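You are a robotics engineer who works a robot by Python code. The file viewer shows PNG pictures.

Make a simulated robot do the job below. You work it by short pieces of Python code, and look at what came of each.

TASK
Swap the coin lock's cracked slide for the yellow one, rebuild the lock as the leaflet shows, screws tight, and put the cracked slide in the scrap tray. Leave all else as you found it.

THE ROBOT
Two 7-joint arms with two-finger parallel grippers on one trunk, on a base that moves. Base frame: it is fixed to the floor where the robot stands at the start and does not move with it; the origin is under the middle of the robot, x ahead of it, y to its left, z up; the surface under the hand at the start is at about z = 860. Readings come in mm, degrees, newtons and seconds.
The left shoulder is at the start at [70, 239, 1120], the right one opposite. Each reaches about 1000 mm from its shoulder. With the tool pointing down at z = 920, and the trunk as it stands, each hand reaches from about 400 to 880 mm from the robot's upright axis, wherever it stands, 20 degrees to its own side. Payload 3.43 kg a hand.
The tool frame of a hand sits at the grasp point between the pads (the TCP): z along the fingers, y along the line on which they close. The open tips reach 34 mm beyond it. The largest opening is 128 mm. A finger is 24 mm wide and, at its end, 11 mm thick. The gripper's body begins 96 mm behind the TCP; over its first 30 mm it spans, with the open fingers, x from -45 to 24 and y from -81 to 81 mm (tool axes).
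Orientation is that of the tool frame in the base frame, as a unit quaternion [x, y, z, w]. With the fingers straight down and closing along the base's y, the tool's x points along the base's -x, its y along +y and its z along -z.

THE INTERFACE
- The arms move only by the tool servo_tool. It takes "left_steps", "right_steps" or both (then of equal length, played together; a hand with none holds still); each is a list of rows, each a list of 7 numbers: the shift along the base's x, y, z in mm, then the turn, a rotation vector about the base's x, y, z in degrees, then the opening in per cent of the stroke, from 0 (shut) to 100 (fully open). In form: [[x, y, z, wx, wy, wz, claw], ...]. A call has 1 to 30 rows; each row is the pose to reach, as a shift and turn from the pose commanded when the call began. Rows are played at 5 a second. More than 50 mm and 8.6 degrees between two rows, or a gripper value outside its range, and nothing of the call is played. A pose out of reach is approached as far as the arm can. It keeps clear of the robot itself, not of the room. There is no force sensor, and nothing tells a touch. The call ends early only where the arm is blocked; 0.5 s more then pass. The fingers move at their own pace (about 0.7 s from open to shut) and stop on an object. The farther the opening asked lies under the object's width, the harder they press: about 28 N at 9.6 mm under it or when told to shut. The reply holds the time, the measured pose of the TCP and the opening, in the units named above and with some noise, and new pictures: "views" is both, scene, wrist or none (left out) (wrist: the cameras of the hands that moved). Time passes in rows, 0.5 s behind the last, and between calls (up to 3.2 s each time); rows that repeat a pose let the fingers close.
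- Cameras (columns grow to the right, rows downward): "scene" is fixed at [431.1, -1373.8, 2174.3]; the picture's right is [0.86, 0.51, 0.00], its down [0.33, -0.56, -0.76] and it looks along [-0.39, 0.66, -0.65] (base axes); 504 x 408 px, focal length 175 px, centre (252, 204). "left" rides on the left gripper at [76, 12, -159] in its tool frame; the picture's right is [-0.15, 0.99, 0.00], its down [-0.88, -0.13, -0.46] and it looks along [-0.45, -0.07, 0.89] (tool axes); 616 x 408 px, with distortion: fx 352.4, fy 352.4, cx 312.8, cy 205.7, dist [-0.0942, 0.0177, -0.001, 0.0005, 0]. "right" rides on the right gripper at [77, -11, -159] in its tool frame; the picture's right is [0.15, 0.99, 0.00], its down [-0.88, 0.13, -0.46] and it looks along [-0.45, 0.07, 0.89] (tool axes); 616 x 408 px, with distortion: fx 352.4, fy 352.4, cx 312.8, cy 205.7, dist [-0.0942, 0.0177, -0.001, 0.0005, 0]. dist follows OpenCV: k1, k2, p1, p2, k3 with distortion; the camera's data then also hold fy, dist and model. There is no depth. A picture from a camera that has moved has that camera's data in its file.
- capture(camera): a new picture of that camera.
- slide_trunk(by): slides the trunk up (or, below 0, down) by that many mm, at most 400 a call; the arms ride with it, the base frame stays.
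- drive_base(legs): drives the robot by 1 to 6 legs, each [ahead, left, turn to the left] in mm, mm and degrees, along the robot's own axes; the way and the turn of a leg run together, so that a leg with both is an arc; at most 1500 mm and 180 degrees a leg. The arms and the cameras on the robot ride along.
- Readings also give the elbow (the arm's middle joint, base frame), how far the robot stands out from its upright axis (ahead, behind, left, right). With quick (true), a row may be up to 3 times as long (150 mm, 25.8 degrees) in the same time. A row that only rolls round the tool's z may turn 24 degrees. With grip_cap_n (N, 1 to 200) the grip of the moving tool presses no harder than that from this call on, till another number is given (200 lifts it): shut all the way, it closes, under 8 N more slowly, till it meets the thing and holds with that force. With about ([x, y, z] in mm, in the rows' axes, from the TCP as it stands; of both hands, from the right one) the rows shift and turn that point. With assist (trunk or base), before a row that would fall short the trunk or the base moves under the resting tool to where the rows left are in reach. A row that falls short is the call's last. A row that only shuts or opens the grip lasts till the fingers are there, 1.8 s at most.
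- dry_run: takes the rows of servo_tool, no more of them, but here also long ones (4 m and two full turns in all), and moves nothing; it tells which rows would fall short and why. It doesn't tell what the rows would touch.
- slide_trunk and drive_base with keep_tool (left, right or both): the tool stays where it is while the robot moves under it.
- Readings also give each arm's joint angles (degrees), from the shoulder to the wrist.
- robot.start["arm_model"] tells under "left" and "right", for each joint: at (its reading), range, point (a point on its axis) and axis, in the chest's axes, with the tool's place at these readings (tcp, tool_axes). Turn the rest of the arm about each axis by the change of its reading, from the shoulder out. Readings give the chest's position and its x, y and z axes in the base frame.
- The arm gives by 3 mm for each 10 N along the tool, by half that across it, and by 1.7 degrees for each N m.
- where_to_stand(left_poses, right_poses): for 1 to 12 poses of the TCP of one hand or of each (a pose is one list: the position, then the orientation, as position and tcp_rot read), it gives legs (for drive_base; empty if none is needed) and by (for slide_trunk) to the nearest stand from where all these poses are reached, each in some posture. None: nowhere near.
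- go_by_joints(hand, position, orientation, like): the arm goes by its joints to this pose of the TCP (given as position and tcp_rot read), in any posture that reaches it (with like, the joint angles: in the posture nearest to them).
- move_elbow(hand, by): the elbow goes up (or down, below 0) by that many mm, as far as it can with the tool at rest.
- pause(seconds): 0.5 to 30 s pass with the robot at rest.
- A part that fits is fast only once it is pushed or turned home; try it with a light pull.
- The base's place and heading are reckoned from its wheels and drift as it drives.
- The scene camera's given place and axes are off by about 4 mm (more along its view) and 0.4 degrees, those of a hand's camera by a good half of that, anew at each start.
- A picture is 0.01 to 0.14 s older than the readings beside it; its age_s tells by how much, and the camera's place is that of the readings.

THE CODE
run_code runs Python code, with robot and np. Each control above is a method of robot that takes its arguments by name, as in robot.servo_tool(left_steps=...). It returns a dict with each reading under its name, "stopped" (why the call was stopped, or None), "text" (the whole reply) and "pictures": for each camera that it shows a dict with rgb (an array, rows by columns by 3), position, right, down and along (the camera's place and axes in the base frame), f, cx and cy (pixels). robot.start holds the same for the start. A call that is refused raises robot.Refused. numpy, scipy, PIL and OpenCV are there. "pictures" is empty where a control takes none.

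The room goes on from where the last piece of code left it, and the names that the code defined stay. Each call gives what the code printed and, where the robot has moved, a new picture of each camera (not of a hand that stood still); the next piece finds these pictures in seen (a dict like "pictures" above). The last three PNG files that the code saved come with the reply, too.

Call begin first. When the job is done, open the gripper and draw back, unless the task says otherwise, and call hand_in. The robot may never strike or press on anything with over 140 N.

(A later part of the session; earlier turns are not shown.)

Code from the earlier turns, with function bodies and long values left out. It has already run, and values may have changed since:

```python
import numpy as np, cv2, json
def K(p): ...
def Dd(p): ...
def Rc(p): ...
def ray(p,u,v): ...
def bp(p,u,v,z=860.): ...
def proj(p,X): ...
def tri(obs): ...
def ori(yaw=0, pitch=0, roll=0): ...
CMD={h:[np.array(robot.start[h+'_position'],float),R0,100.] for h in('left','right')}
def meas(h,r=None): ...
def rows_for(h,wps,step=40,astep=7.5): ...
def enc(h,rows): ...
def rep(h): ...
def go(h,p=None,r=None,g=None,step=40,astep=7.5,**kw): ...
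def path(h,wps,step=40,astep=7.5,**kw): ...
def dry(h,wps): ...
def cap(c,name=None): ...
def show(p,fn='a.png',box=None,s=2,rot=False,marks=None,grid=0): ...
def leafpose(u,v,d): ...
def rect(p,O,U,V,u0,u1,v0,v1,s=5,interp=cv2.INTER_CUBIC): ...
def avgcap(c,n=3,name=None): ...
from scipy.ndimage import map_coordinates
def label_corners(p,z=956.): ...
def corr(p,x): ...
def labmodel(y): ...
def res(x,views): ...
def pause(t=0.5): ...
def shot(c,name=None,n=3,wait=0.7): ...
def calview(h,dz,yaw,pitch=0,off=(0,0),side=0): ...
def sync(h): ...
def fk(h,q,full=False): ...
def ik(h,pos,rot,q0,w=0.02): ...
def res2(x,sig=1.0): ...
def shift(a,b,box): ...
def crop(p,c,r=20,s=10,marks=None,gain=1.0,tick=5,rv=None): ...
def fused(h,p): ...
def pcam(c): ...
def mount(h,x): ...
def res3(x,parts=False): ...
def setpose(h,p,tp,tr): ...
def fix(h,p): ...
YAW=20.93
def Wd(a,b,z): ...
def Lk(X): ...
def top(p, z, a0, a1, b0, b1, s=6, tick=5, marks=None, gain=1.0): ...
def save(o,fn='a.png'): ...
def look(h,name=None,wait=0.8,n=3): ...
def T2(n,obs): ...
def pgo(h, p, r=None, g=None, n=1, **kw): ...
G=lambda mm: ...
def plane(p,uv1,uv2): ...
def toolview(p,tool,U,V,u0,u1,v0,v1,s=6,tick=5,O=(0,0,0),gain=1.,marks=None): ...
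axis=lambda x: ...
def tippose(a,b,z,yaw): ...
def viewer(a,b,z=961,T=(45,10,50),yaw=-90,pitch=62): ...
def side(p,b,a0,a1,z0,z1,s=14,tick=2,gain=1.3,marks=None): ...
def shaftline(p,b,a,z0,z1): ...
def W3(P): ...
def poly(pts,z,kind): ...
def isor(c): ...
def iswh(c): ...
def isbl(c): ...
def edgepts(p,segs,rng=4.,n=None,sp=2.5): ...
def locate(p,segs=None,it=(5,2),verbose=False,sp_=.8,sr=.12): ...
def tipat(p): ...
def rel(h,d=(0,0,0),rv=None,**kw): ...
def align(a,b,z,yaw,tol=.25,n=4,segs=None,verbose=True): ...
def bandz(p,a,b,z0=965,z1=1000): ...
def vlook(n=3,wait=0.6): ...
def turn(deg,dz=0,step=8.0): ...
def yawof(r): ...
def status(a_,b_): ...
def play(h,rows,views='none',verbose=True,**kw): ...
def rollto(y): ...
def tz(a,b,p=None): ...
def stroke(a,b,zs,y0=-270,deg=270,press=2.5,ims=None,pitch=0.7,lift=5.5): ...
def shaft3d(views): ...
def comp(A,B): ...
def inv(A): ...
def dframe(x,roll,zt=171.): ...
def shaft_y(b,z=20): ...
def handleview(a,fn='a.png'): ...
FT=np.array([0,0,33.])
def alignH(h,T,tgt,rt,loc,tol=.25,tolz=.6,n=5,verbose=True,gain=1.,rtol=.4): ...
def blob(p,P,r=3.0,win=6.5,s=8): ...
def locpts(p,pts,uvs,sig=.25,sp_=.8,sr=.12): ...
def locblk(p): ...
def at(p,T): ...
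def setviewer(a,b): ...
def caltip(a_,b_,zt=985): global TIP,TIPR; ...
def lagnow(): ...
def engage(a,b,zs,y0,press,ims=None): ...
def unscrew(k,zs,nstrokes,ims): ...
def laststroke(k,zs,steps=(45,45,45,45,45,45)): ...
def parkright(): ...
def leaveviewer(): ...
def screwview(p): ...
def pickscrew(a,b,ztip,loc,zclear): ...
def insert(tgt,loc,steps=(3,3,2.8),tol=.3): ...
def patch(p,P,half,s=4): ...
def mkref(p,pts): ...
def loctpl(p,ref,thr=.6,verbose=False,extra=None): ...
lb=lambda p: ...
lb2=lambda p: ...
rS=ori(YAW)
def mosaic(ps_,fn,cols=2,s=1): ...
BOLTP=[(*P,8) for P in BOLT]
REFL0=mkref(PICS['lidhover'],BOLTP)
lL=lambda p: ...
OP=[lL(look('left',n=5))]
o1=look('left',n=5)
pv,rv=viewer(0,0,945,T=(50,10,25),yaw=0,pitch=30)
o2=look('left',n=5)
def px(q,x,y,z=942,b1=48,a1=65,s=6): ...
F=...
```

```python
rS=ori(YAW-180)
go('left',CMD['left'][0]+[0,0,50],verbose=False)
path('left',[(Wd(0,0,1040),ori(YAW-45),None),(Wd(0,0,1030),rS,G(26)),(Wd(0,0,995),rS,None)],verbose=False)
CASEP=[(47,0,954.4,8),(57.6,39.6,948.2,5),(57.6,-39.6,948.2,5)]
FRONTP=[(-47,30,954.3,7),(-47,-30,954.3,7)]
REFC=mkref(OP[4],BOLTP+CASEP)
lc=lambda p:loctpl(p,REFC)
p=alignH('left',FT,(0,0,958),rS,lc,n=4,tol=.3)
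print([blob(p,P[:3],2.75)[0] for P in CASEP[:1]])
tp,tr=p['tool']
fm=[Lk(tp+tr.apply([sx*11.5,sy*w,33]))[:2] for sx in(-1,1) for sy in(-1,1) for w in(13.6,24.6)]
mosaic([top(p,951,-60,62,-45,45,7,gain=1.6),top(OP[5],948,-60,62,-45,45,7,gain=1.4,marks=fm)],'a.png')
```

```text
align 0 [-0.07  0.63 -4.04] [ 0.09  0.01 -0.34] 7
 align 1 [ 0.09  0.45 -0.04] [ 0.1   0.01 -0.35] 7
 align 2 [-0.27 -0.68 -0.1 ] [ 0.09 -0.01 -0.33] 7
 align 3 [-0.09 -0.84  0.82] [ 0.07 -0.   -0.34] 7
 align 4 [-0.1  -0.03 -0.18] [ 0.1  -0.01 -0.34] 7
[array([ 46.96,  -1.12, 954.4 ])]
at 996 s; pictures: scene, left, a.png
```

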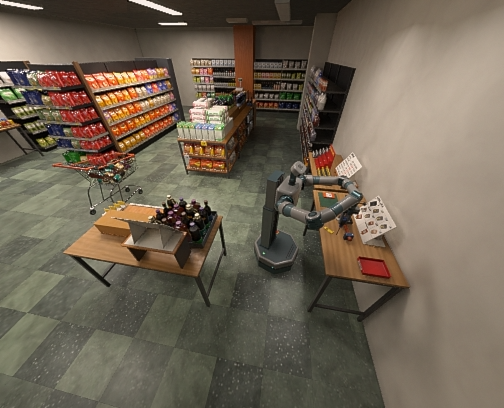

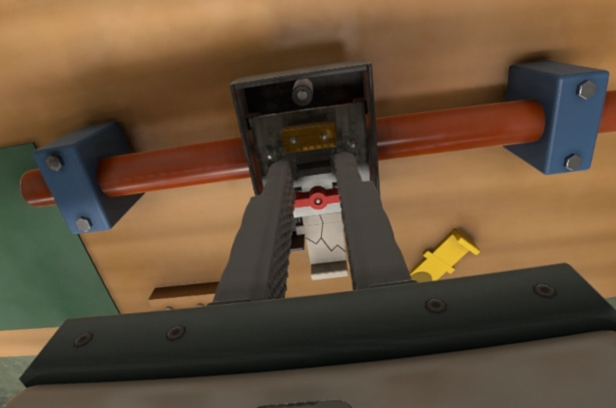

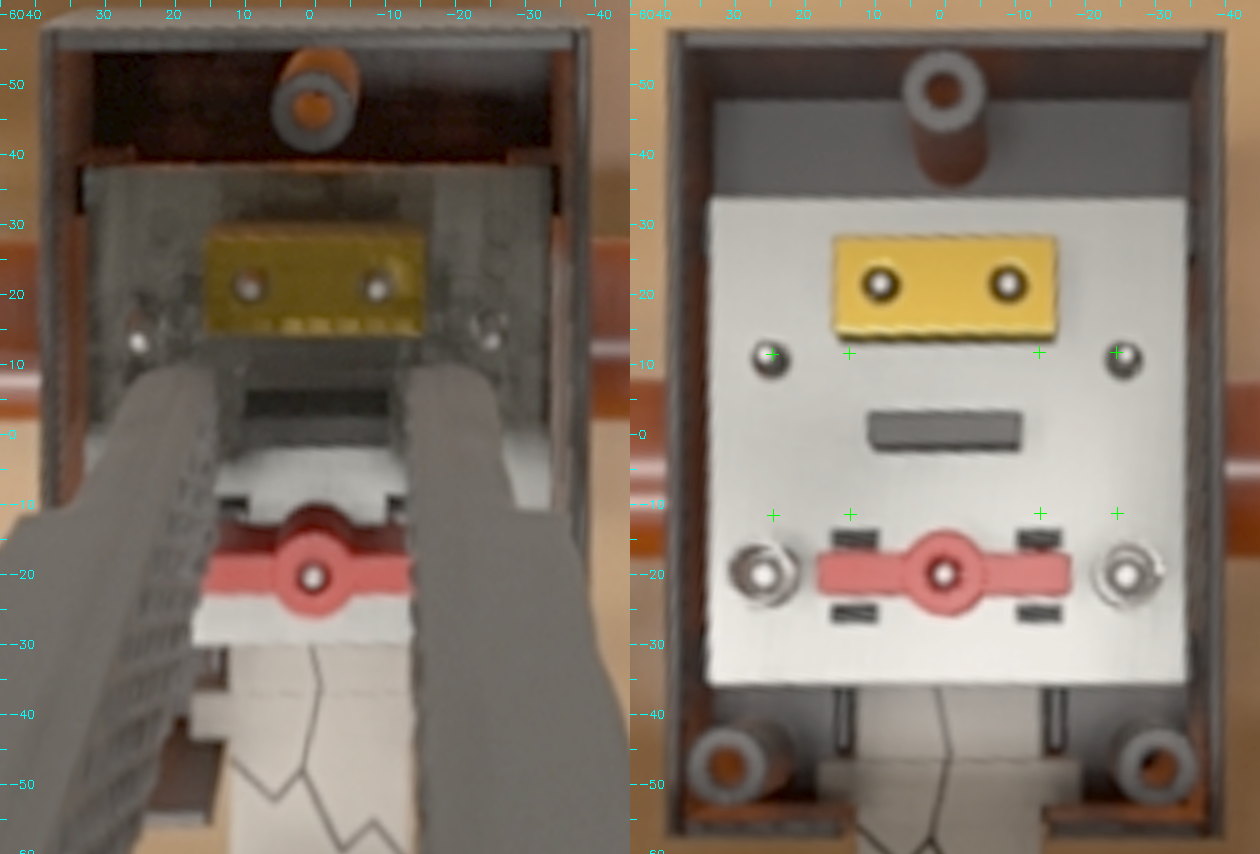

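```python
REFC0=mkref(p,BOLTP+CASEP); lc=lambda p:loctpl(p,REFC0)
rel('left',(-0.3,0,-6),step=3); q=lc(look('left')); print(at(q,FT))
rel('left',(-0.4-at(q,FT)[0]*.7,-at(q,FT)[1]*.7,944.4-at(q,FT)[2]),step=2.5); q=lc(look('left')); print(at(q,FT))
PLPRE=q
save(top(q,951,-35,62,-45,45,9,gain=1.6),'a.png')
```

```text
[ -0.26   0.36 953.38]
[ -0.37  -0.01 944.62]
at 1000 s; pictures: scene, left, a.png
```

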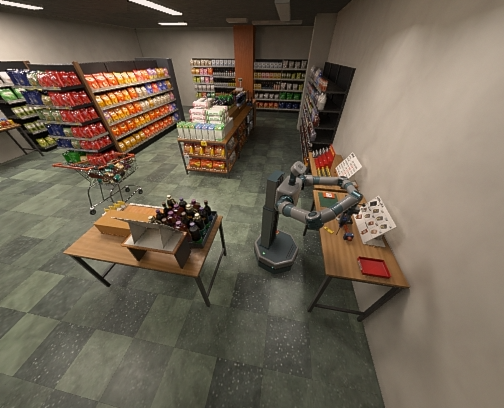

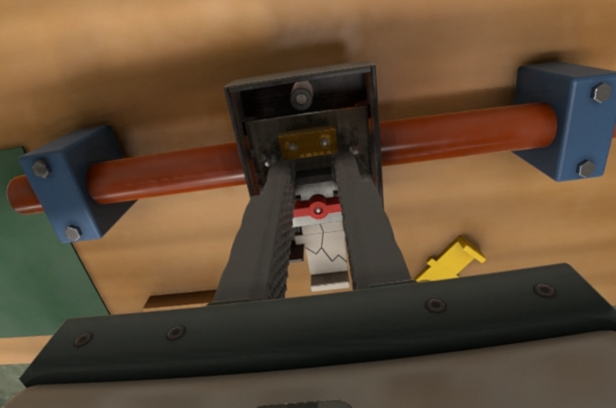

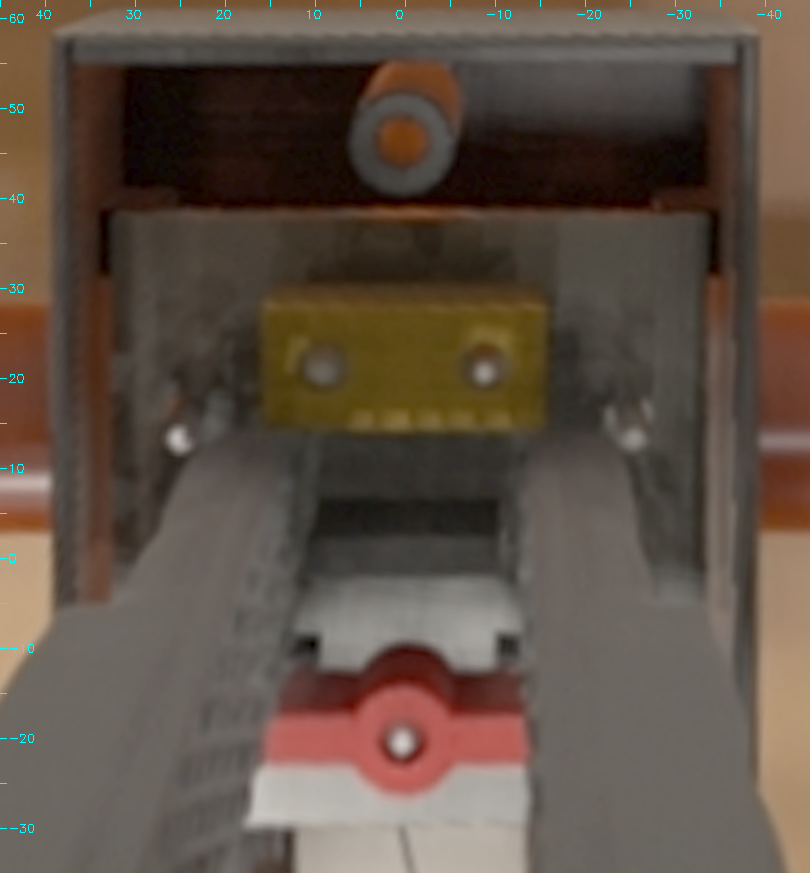

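```python
go('left',g=0,grip_cap_n=200,verbose=False); PLG=lc(look('left',wait=1.2,n=5)); print(meas('left')[2],at(PLG,FT))
REFC1=mkref(PLG,BOLTP+CASEP); lc1=lambda p:loctpl(p,REFC1)
BR=(278,128,338,160); RK=(300,198,338,222)
for d in(2,3,5):
    rel('left',(0,0,d),step=1); q=lc1(look('left')); print(at(q,FT),shift(PLG,q,BR),shift(PLG,q,RK),meas('left')[2],q['n'])
mosaic([crop(x,(310,160),75,4,gain=1.5,rv=105,tick=10) for x in(PLG,q)],'a.png')
```

```text
20.9 [ -0.48   0.2  944.6 ]
[ -0.96   0.47 946.22] [-0.04  0.  ] [-0.09  0.03] 20.9 7
[ -0.38  -0.29 948.85] [-0.   -0.04] [-0.1   0.05] 20.9 7
[ -0.78   0.36 953.62] [-0.06 -0.12] [-0.12  0.03] 20.9 7
at 1008 s; pictures: scene, left, a.png
```

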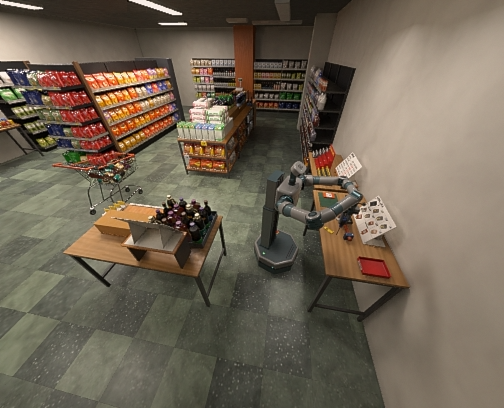

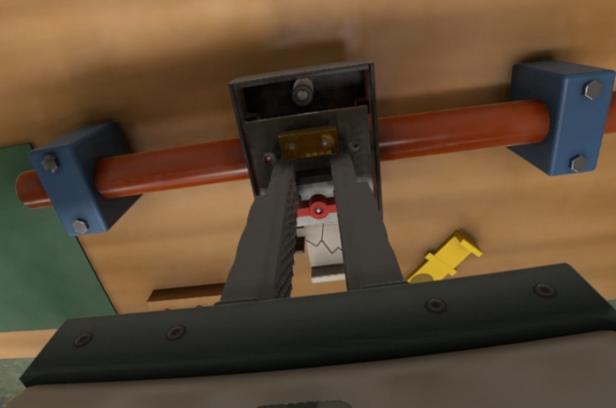

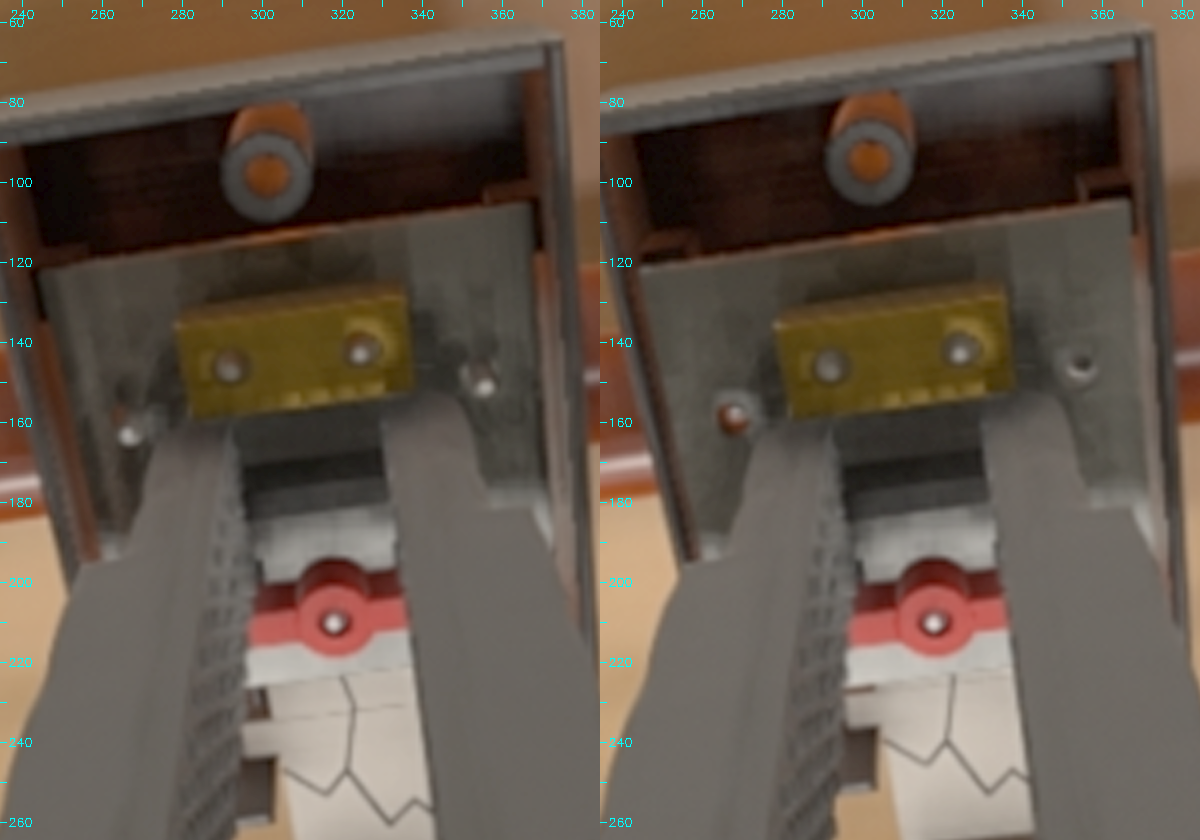

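```python
PLQ=q
rel('left',(0,0,15),step=2); q=lc1(look('left')); print(at(q,FT)); PLH=q
rel('left',(0,0,35),step=6)
PLPOS=(-50,330)
path('left',[(Wd(-10,40,1040),rS,None),(Wd(*PLPOS,1030),rS,None),(Wd(*PLPOS,33+880),rS,None)],step=12,verbose=False)
pgo('left',Wd(*PLPOS,33+873),rS)
for i in range(4):
    rel('left',(0,0,-2),step=1); q=look('left'); print(at(q,FT),Lk(CMD['left'][0])[2]-33,shift(PLG,q,BR),shift(PLG,q,RK))
    if at(q,FT)[2]-(Lk(CMD['left'][0])[2]-33)>1.5: break
```

```text
[ -0.62  -0.23 968.76]
[-48.25 330.77 870.15] 871.0 [-0.73  0.02] [ 0.25 -0.18]
[-48.56 330.85 869.06] 869.0 [-0.78 -0.09] [ 0.38 -0.41]
[-48.53 330.83 868.96] 867.0 [-0.74 -0.06] [ 0.43 -0.51]
at 1028 s; pictures: scene, left
```

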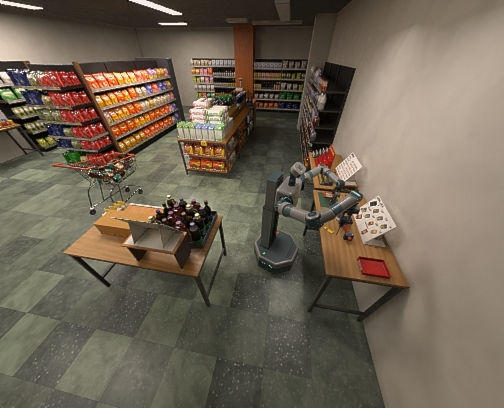

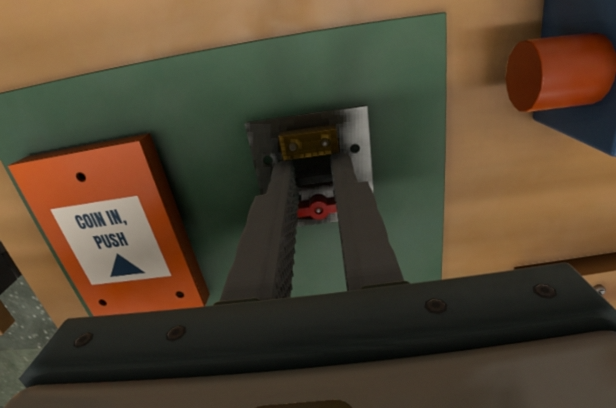

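```python
rel('left',(0,0,1.5)); PLDOWN=look('left',n=5); PLCMD=(CMD['left'][0].copy(),CMD['left'][1])
go('left',g=G(26),verbose=False); PLREL=look('left',n=5)
rel('left',(0,0,14),step=3); PLUP=look('left',n=5)
rel('left',(0,0,12),step=6); go('left',g=100,verbose=False); PLTOP=look('left',n=5)
save(top(PLTOP,866,-95,-5,285,375,7,gain=1.6),'c.png')
path('left',[(Wd(-50,300,1030),rS,None),(Wd(-10,0,1030),rS,None),(Wd(-10,0,1003),rS,None)],verbose=False)
IN=[lc(look('left',n=5))]
go('left',Wd(-45,0,1005),ori(YAW-180,-22),verbose=False); IN.append(loctpl(look('left',n=5),mkref(OP[5],BOLTP+CASEP+FRONTP),verbose=True))
path('left',[(Wd(0,0,1020),ori(YAW-90),None),(Wd(10,0,1003),ori(YAW),None)],verbose=False); IN.append(loctpl(look('left',n=5),mkref(OP[0],BOLTP+CASEP+FRONTP),verbose=True))
mosaic([top(q,932,-95,62,-45,45,5,gain=1.7) for q in IN],'a.png',3)
```

```text
[-0.53 -0.04  0.9   0.   -0.02 -0.06] [(0.98, [0.08, 0.02]), (0.98, [-0.06, 0.03]), (0.89, [0.02, 0.03]), (0.99, [-0.06, -0.07]), (0.99, [-0.02, -0.0]), (0.98, [-0.07, 0.03]), (0.99, [0.04, 0.0]), (0.98, [0.04, -0.06]), (0.97, [0.03, 0.04])]
[ 0.61 -0.1   0.87  0.05  0.01 -0.05] [(0.99, [-0.04, 0.02]), (0.98, [-0.02, 0.09]), (0.98, [-0.07, -0.09]), (0.99, [-0.02, -0.07]), (0.96, [0.06, 0.0]), (0.99, [-0.02, 0.06]), (0.98, [0.01, -0.08]), (0.98, [0.02, 0.02]), (0.98, [-0.01, 0.0])]
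at 1049 s; pictures: scene, left, c.png, a.png
```

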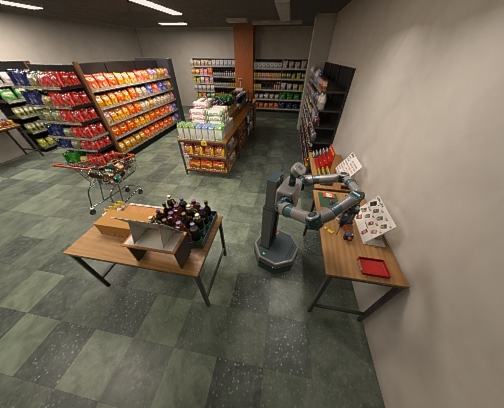

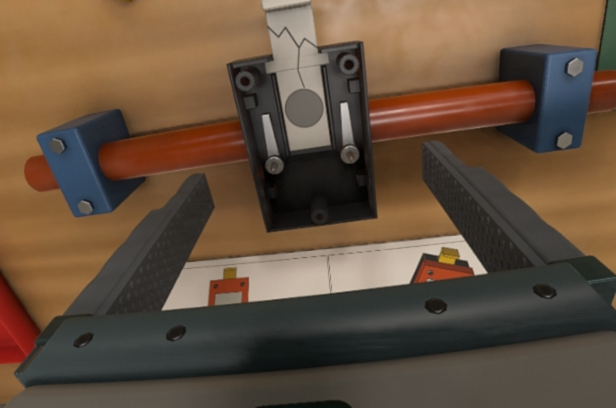

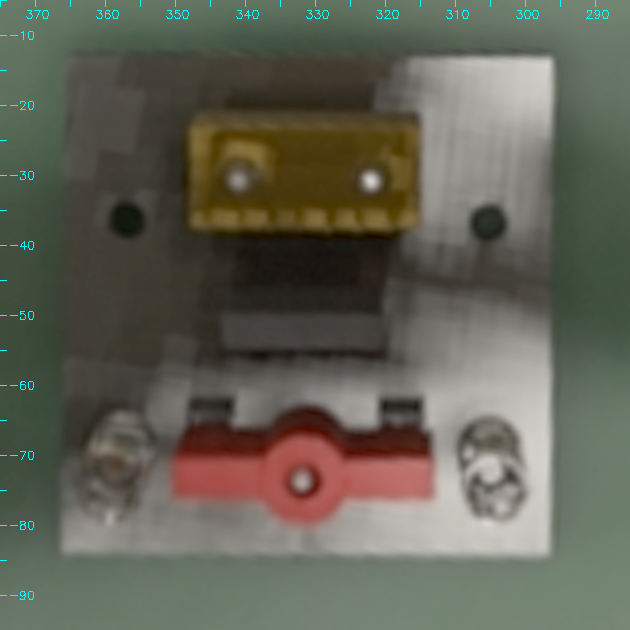

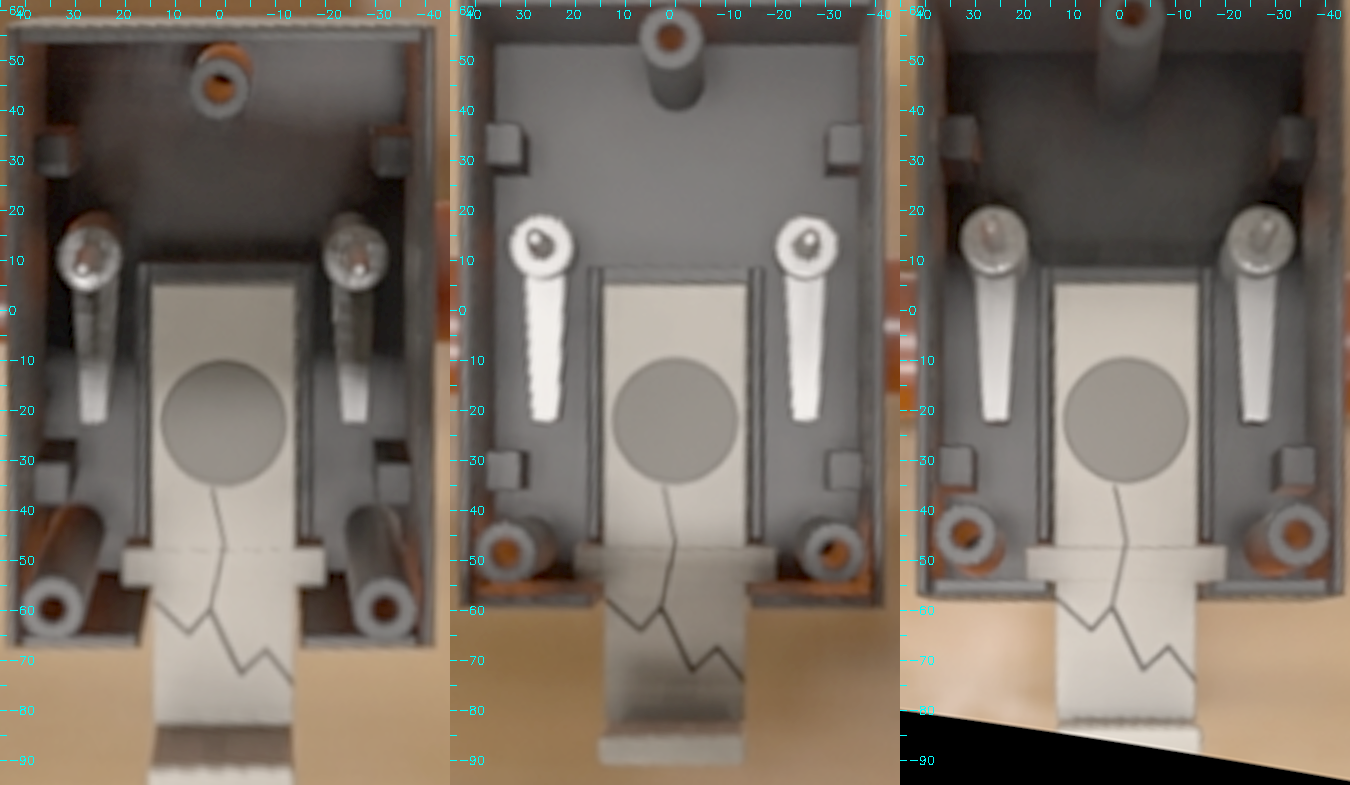

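```python
def pxx(q,x,y): return px(q,x,y,932,45,62,5)
F={'slide rear L':[(152,284),(604-450,284),(1055-900,284)],'slide rear R':[(295,284),(747-450,284),(1198-900,284)],'tab top inner R':[(293,767),(743-450,738),(1200-900,728)],'hubL':[(90,258),(541-450,248),(994-900,238)],'lever tip L':[(94,422),(544-450,421),(996-900,420)],'lever tip R':[(354,422),(805-450,421),(1256-900,420)],'rail back L':[(139,263),(589-450,267),(1040-900,267)]}
for k,v in F.items():
    X,e=tri([pxx(q,*u) for q,u in zip(IN,v)]); print(k,Lk(X),e)
rS=ori(YAW-180)
path('left',[(Wd(0,0,1020),ori(YAW-90),None),(Wd(-73.5,0,1010),rS,G(40)),(Wd(-73.5,0,985),rS,None)],verbose=False)
REFC2=mkref(IN[0],BOLTP+FRONTP+[(12,26,939,8),(12,-26,939,8)]); 
p=loctpl(look('left'),REFC2,verbose=True)
REFS=mkref(p,BOLTP+FRONTP+[(12,26,939,8),(12,-26,939,8)]); ls=lambda p:loctpl(p,REFS)
p=alignH('left',FT,(-73.5,0,950),rS,ls,n=3,tol=.35)
save(top(p,932,-100,30,-50,50,7,gain=1.6),'a.png')
```

```text
slide rear L [  5.2   14.26 932.12] [0.33, 0.07, 0.26]
slide rear R [  5.19 -14.33 932.12] [0.33, 0.07, 0.26]
tab top inner R [-82.83 -13.44 944.34] [0.12, 0.12, 0.14]
hubL [ 11.84  25.92 938.2 ] [0.21, 0.51, 0.37]
lever tip L [-22.16  25.98 932.73] [0.12, 0.13, 0.22]
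lever tip R [-22.17 -25.93 932.71] [0.18, 0.07, 0.16]
rail back L [  8.97  17.24 930.64] [0.13, 0.18, 0.23]
[ 0.4   0.3   1.07 -0.05 -0.07  0.01] [(0.72, [0.02, 0.06]), (0.83, [-0.09, 0.05]), (0.66, [0.08, -0.04]), (0.33, None), (0.56, None), (0.51, None)]
 align 0 [-1.51 -1.26 -3.38] [-0.32 -0.04  0.01] 6
 align 1 [-0.47 -0.22  0.52] [-0.31 -0.05 -0.04] 5
 align 2 [-0.52 -0.24  0.46] [-0.3  -0.04 -0.03] 5
 align 3 [ 0.69 -0.26  0.38] [-0.31 -0.03  0.01] 4
at 1061 s; pictures: scene, left, a.png
```

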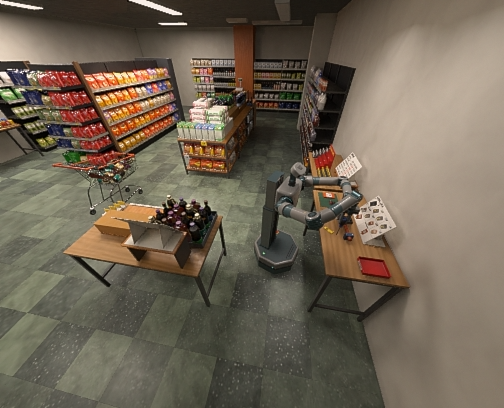

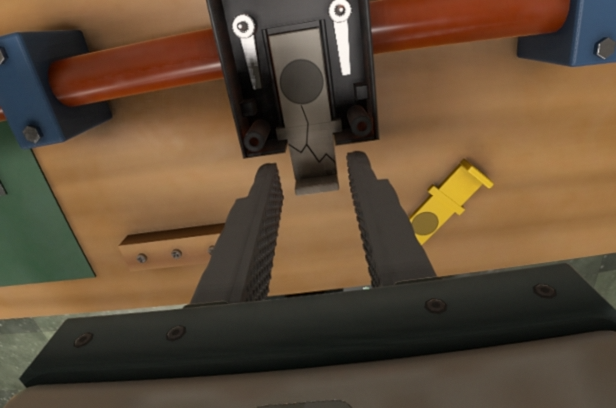

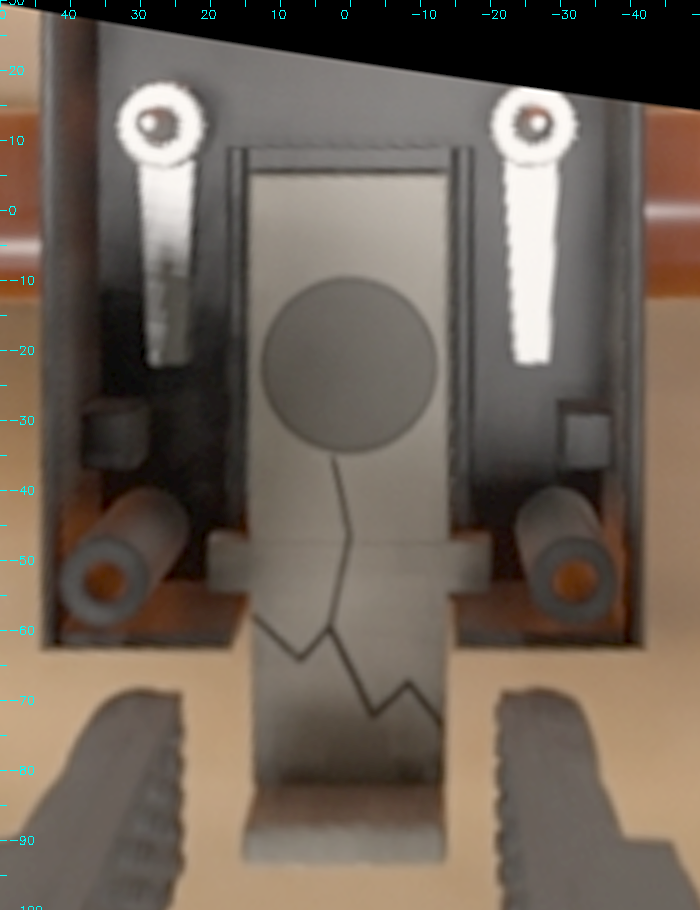

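```python
LM=BOLTP+FRONTP+[(12,26,938.2,8),(12,-26,938.2,8),(-57.6,39.7,948.2,5),(-57.6,-39.7,948.2,5),(-22.2,26,932.7,5),(-22.2,-26,932.7,5)]
REFS=mkref(p,LM); ls=lambda p:loctpl(p,REFS)
rel('left',(-0.8,-0.2,-12),step=6); q=ls(look('left')); print(at(q,FT),q['n'])
rel('left',(-75-at(q,FT)[0],-at(q,FT)[1],928.3-at(q,FT)[2]),step=4); q=ls(look('left')); print(at(q,FT),q['n'])
go('left',g=0,grip_cap_n=15,verbose=False); SLG=loctpl(look('left',wait=1.3,n=5),REFS,verbose=True); print(meas('left')[2],at(SLG,FT))
REFS1=mkref(SLG,LM); ls1=lambda p:loctpl(p,REFS1)
SB=(282,60,326,110)
SLUP=[]
for d in(2,4,8,12):
    rel('left',(0,0,d),step=1.5); q=ls1(look('left')); print(at(q,FT),shift(SLG,q,SB),meas('left')[2],q['n']); SLUP.append(q)
mosaic([top(SLG,932,-95,20,-45,45,6,gain=1.6),crop(q,(305,110),67,4,gain=1.6,rv=100,tick=10)],'a.png')
```

```text
[-74.49  -0.32 937.26] 8
[-74.99   0.   928.25] 7
[ 0.39  0.15  0.29  0.   -0.05  0.01] [(0.97, [0.05, -0.05]), (0.97, [0.08, 0.03]), (0.98, [-0.02, -0.04]), (0.99, [-0.09, 0.05]), (0.98, [-0.07, -0.05]), (0.93, [0.07, -0.03]), (0.99, [-0.03, 0.09])]
27.6 [-74.83  -0.12 928.37]
[-75.09   0.14 930.54] [-0.1   0.08] 27.6 7
[-75.46  -0.18 934.64] [-0.07  0.04] 27.6 7
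[-75.02  -0.56 942.41] [-0.09 -0.08] 27.6 7
[-75.57  -0.03 954.97] [-0.07 -0.09] 27.6 7
at 1075 s; pictures: scene, left, a.png
```

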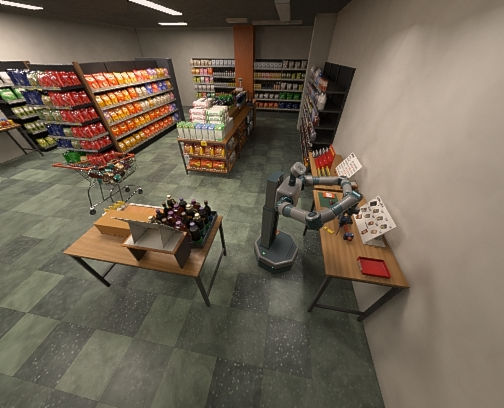

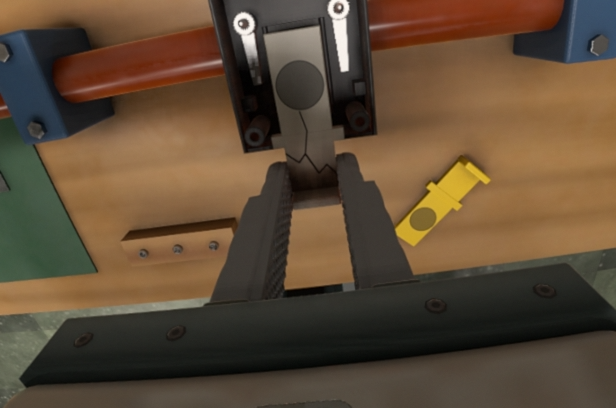

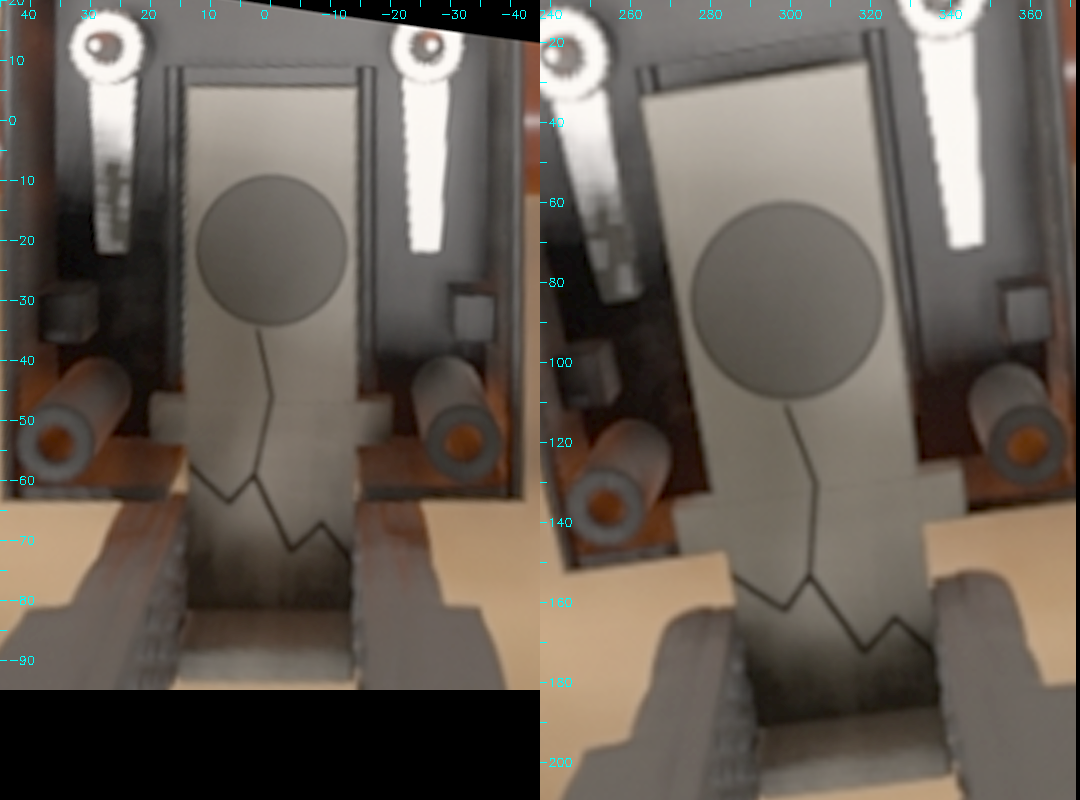

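```python
rel('left',(0,0,20),step=6)
CRPOS=(-192,20)
path('left',[(Wd(*CRPOS,1008),rS,None),(Wd(*CRPOS,33+875),rS,None)],step=20,verbose=False)
pgo('left',Wd(*CRPOS,33+866),rS)
for i in range(4):
    rel('left',(0,0,-2),step=1); q=look('left'); print(at(q,FT),Lk(CMD['left'][0])[2]-33,shift(SLG,q,SB))
    if at(q,FT)[2]-(Lk(CMD['left'][0])[2]-33)>1.3: break
rel('left',(0,0,1)); go('left',g=G(40),verbose=False); CRREL=look('left'); rel('left',(0,0,45),step=10)
y1=look('left',n=5)
save(top(y1,865,-220,-70,-160,50,5,10,gain=1.2),'a.png')
```

```text
[-192.01   21.4   865.13] 864.0 [ 0.14 -0.69]
[-192.54   21.78  861.94] 862.0 [ 0.13 -0.65]
[-191.21   21.53  861.72] 860.0 [ 0.15 -0.66]
at 1089 s; pictures: scene, left, a.png
```

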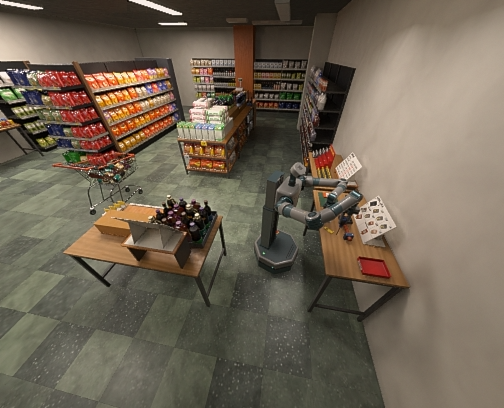

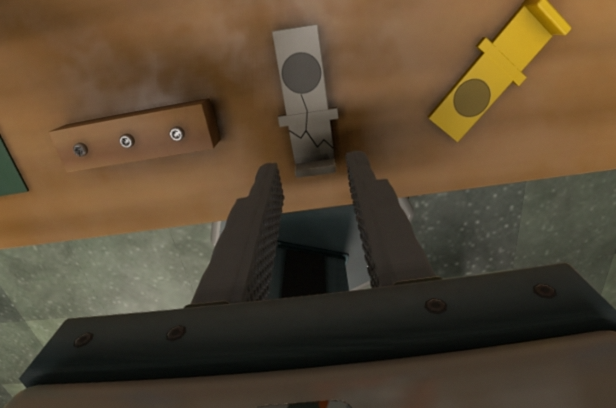

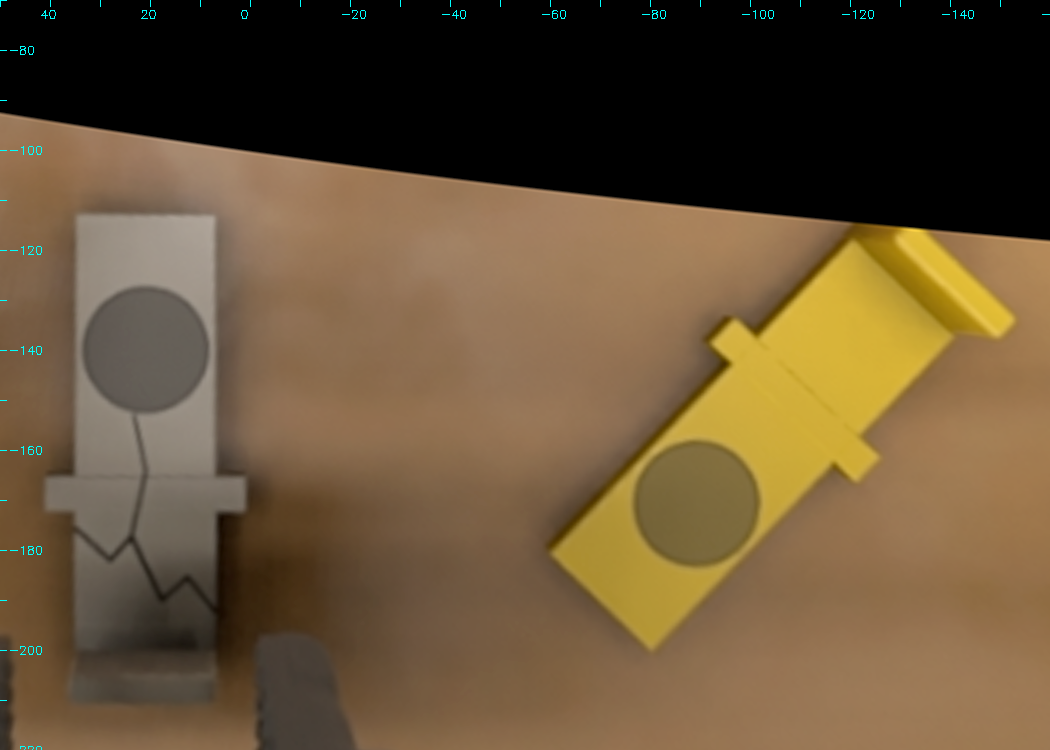

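```python
def circle_in_tool(p,zt,x0=53.2,y0=0,r=12.5):
    # coin mark's centre in tool axes, on the plane z=zt
    s=8; w=19; im=toolview(p,p['tool'],(0,1,0),(1,0,0),y0-w,y0+w,x0-w,x0+w,s,tick=1000,O=(0,0,zt)).astype(np.float32).sum(2)
    im=cv2.GaussianBlur(im,(0,0),1.5); gy,gx=np.gradient(im); th=np.linspace(0,2*np.pi,72,endpoint=False); c,sn=np.cos(th),np.sin(th)
    def sc(v):
        X=(v[0]+w+v[2]*c)*s; Y=(w-v[1]-v[2]*sn)*s
        return -np.mean(map_coordinates(gx,[Y,X],order=1)*c-map_coordinates(gy,[Y,X],order=1)*sn)
    from scipy.optimize import minimize
    b=min((sc((x,y,r)),x,y) for x in np.arange(-5,5.1,.5) for y in np.arange(-5,5.1,.5))
    v=minimize(sc,[b[1],b[2],r],method='Nelder-Mead',options=dict(xatol=.01,initial_simplex=np.array([b[1],b[2],r])+np.vstack([np.zeros(3),np.eye(3)*.3]))).x
    return np.array([x0+v[1],y0+v[0],v[2]])
ZS=at(SLG,np.zeros(3))[2]-932.1; C0=circle_in_tool(SLG,ZS); print(ZS,C0)
rY=ori(YAW-43.4)
path('left',[(Wd(-170,-40,990),ori(YAW-120),G(42)),(Wd(-131.9,-125.9,980),rY,None),(Wd(-131.9,-125.9,33+885),rY,None)],step=25,verbose=False)
pgo('left',Wd(-131.9,-125.9,33+882),rY)
q=look('left'); zt=at(q,np.zeros(3))[2]-865.5; print(circle_in_tool(q,zt),zt)
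mosaic([toolview(SLG,SLG['tool'],(0,1,0),(1,0,0),-35,35,-25,90,7,O=(0,0,ZS),gain=1.4),toolview(q,q['tool'],(0,1,0),(1,0,0),-35,35,-25,90,7,O=(0,0,zt))],'a.png')
```

```text
29.2678148644286 [53.15  0.08 12.72]
[52.65  1.   12.69] 49.57825494954602
at 1097 s; pictures: scene, left, a.png
```

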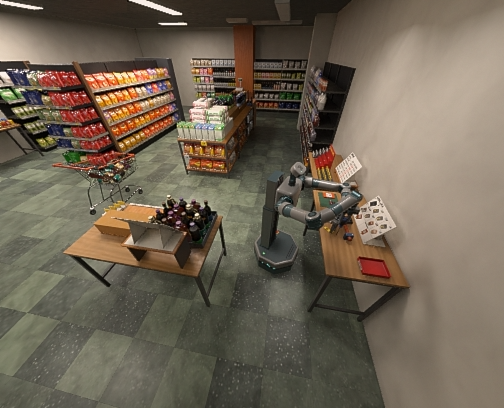

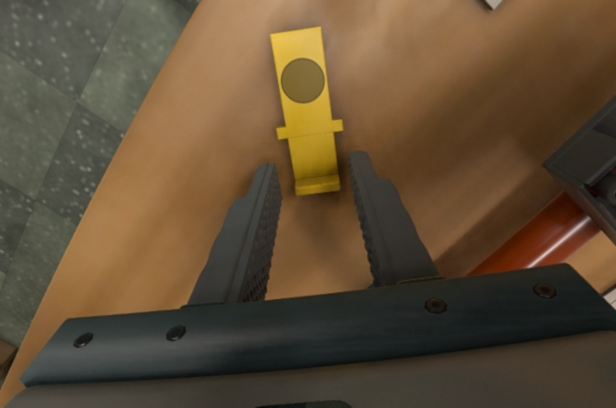

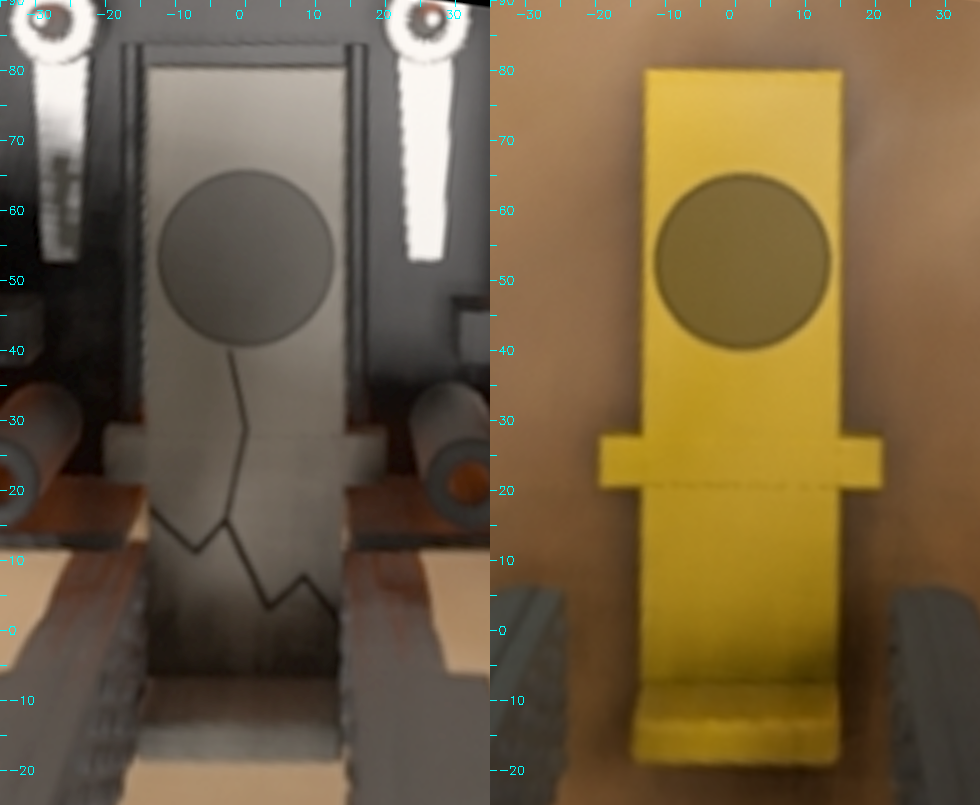

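```python
d=rY.apply([-0.5,0.8,0]); go('left',CMD['left'][0]+d+[0,0,-14],step=6,verbose=False)
q=look('left'); zt=at(q,np.zeros(3))[2]-865.5; print(circle_in_tool(q,zt),zt,Lk(CMD['left'][0])[2]-33)
rel('left',(0,0,-(zt-29.1)),step=2); q=look('left'); zt=at(q,np.zeros(3))[2]-865.5; print(circle_in_tool(q,zt),zt,Lk(CMD['left'][0])[2]-33)
go('left',g=0,grip_cap_n=15,verbose=False); q=look('left',wait=1.3); print(meas('left')[2],circle_in_tool(q,29.3))
rel('left',(0,0,25),step=4); YG=look('left',n=5); print(meas('left')[2],circle_in_tool(YG,29.3))
mosaic([toolview(SLUP[-1],SLUP[-1]['tool'],(0,1,0),(1,0,0),-35,35,-25,90,7,O=(0,0,ZS),gain=1.4),toolview(YG,YG['tool'],(0,1,0),(1,0,0),-35,35,-25,90,7,O=(0,0,ZS))],'a.png')
```

```text
[53.06 -0.51 12.65] 34.18554643764719 868.0
[53.31 -0.28 12.67] 29.774169172436814 862.9144535623528
27.4 [53.18 -0.15 12.66]
27.4 [53.18 -0.15 12.66]
at 1106 s; pictures: scene, left, a.png
```

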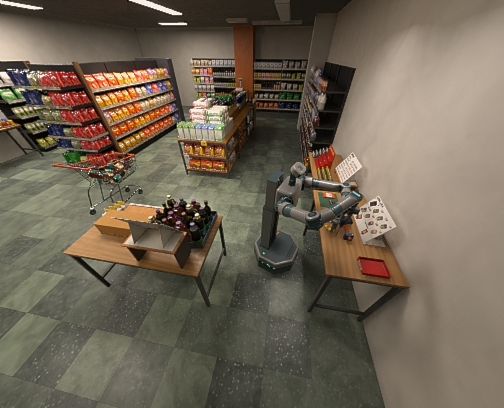

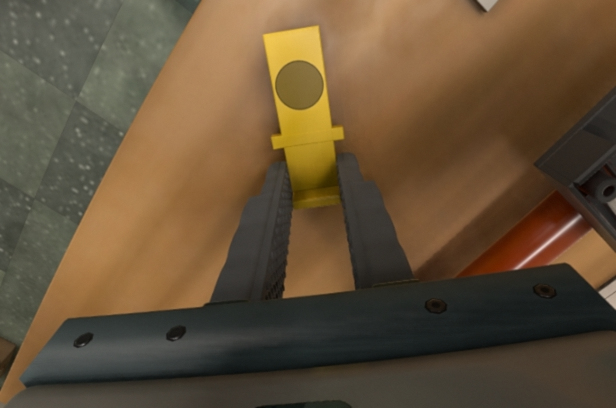

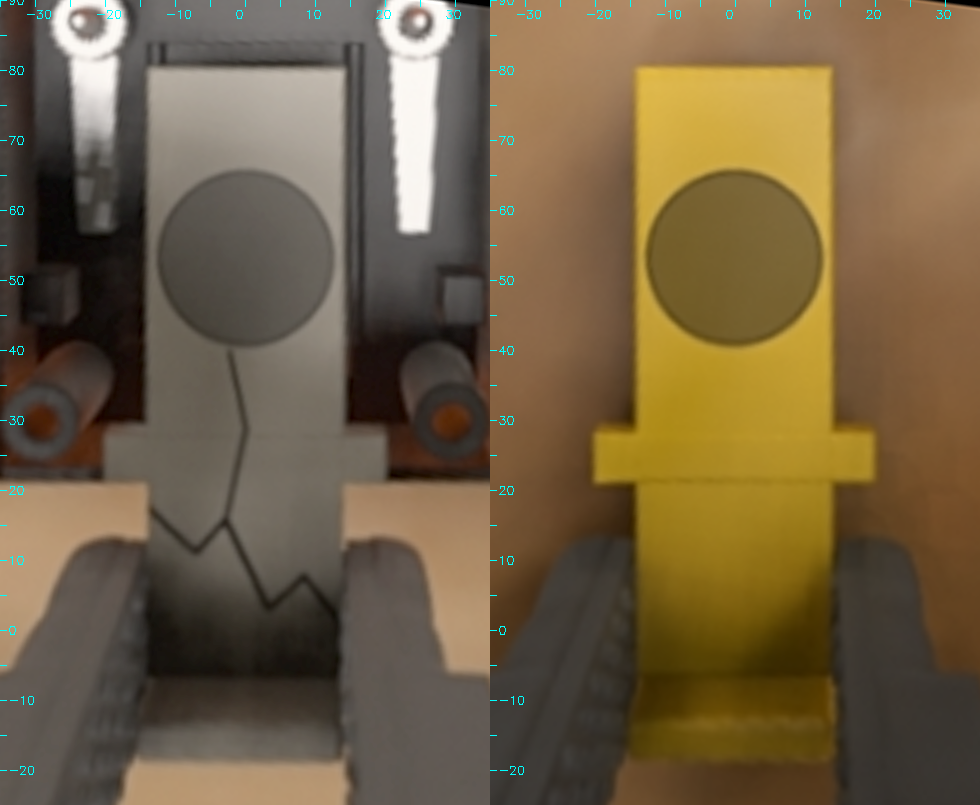

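```python
TS=np.array([35,0,33.]); SLT=at(SLG,TS); rSL=SLG['tool'][1]; print(SLT,np.degrees((rSL*rS.inv()).as_rotvec()))
path('left',[(Wd(-131.9,-125.9,1010),rY,None),(Wd(-110,-40,1012),ori(YAW-120),None),(Wd(-74,0,1010),rS,None),(Wd(-74,0,988),rS,None)],step=20,astep=6,verbose=False)
REFS2=mkref(SLUP[-1],LM); ls2=lambda p:loctpl(p,REFS2)
p=alignH('left',TS,SLT+[1.2,0,24],rSL,ls2,n=5,tol=.35,rtol=.25); print(circle_in_tool(p,29.3))
```

```text
[-39.83  -0.13 928.32] [ 0.24  0.17 -0.  ]
 align 0 [-0.5  -1.96 -2.62] [ 0.3  -0.23  0.04] 9
 align 1 [-0.64 -0.14  0.07] [0.02 0.15 0.06] 10
 align 2 [-0.56  0.71  0.09] [0.   0.16 0.06] 10
 align 3 [ 0.79 -0.3   0.05] [0.01 0.16 0.05] 9
 align 4 [-0.11  0.35  0.11] [-0.    0.16  0.05] 9
 align 5 [0.1  0.19 0.06] [0.   0.17 0.04] 9
[53.18 -0.15 12.66]
at 1119 s; pictures: scene, left
```

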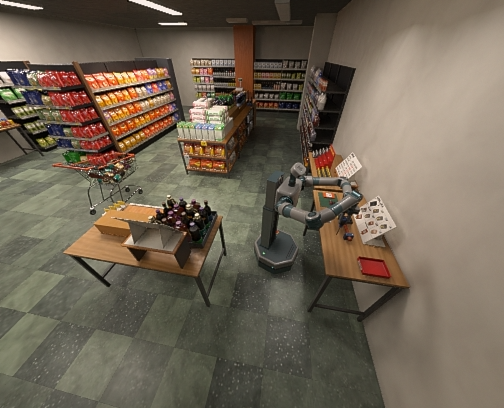

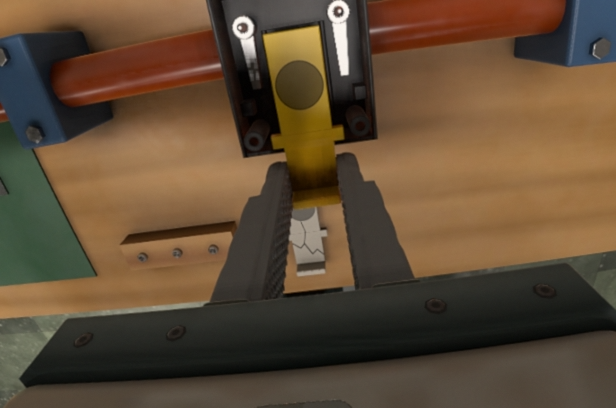

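```python
for d in(3,3,5,7):
    rel('left',(0,0,-d),step=1.5); q=ls1(look('left')); print(at(q,TS)-SLT,circle_in_tool(q,29.3),q['n'])
p=alignH('left',TS,SLT+[-0.15,0,5.5],rSL,ls1,n=6,tol=.3,rtol=.25)
if np.linalg.norm(p['err'][:2])<.5:
    for d in(2,2,2,1.5):
        rel('left',(0,0,-d),step=1); q=ls1(look('left')); print(at(q,TS)-SLT,circle_in_tool(q,29.3),q['n'])
mosaic([top(x,932,-95,20,-45,45,6,gain=1.6) for x in(SLG,q)],'a.png')
```

```text
[ 1.86  0.18 20.72] [53.18 -0.15 12.66] 8
[ 1.34  0.11 18.03] [53.18 -0.15 12.66] 7
[ 1.   -0.31 13.27] [53.18 -0.14 12.66] 7
[ 0.92 -0.5   6.36] [53.18 -0.14 12.67] 7
 align 0 [-1.05  0.5  -0.88] [-0.04  0.08  0.07] 7
 align 1 [-0.7   0.38 -0.41] [0.03 0.2  0.1 ] 7
 align 2 [-0.06 -0.06  0.23] [0.05 0.09 0.04] 8
[0.46 0.43 3.78] [53.18 -0.13 12.67] 7
[-0.01 -0.14  1.16] [53.18 -0.13 12.67] 7
[-0.16 -0.14  0.79] [53.18 -0.13 12.67] 7
[ 0.05 -0.22  0.77] [53.18 -0.13 12.67] 7
at 1136 s; pictures: scene, left, a.png
```

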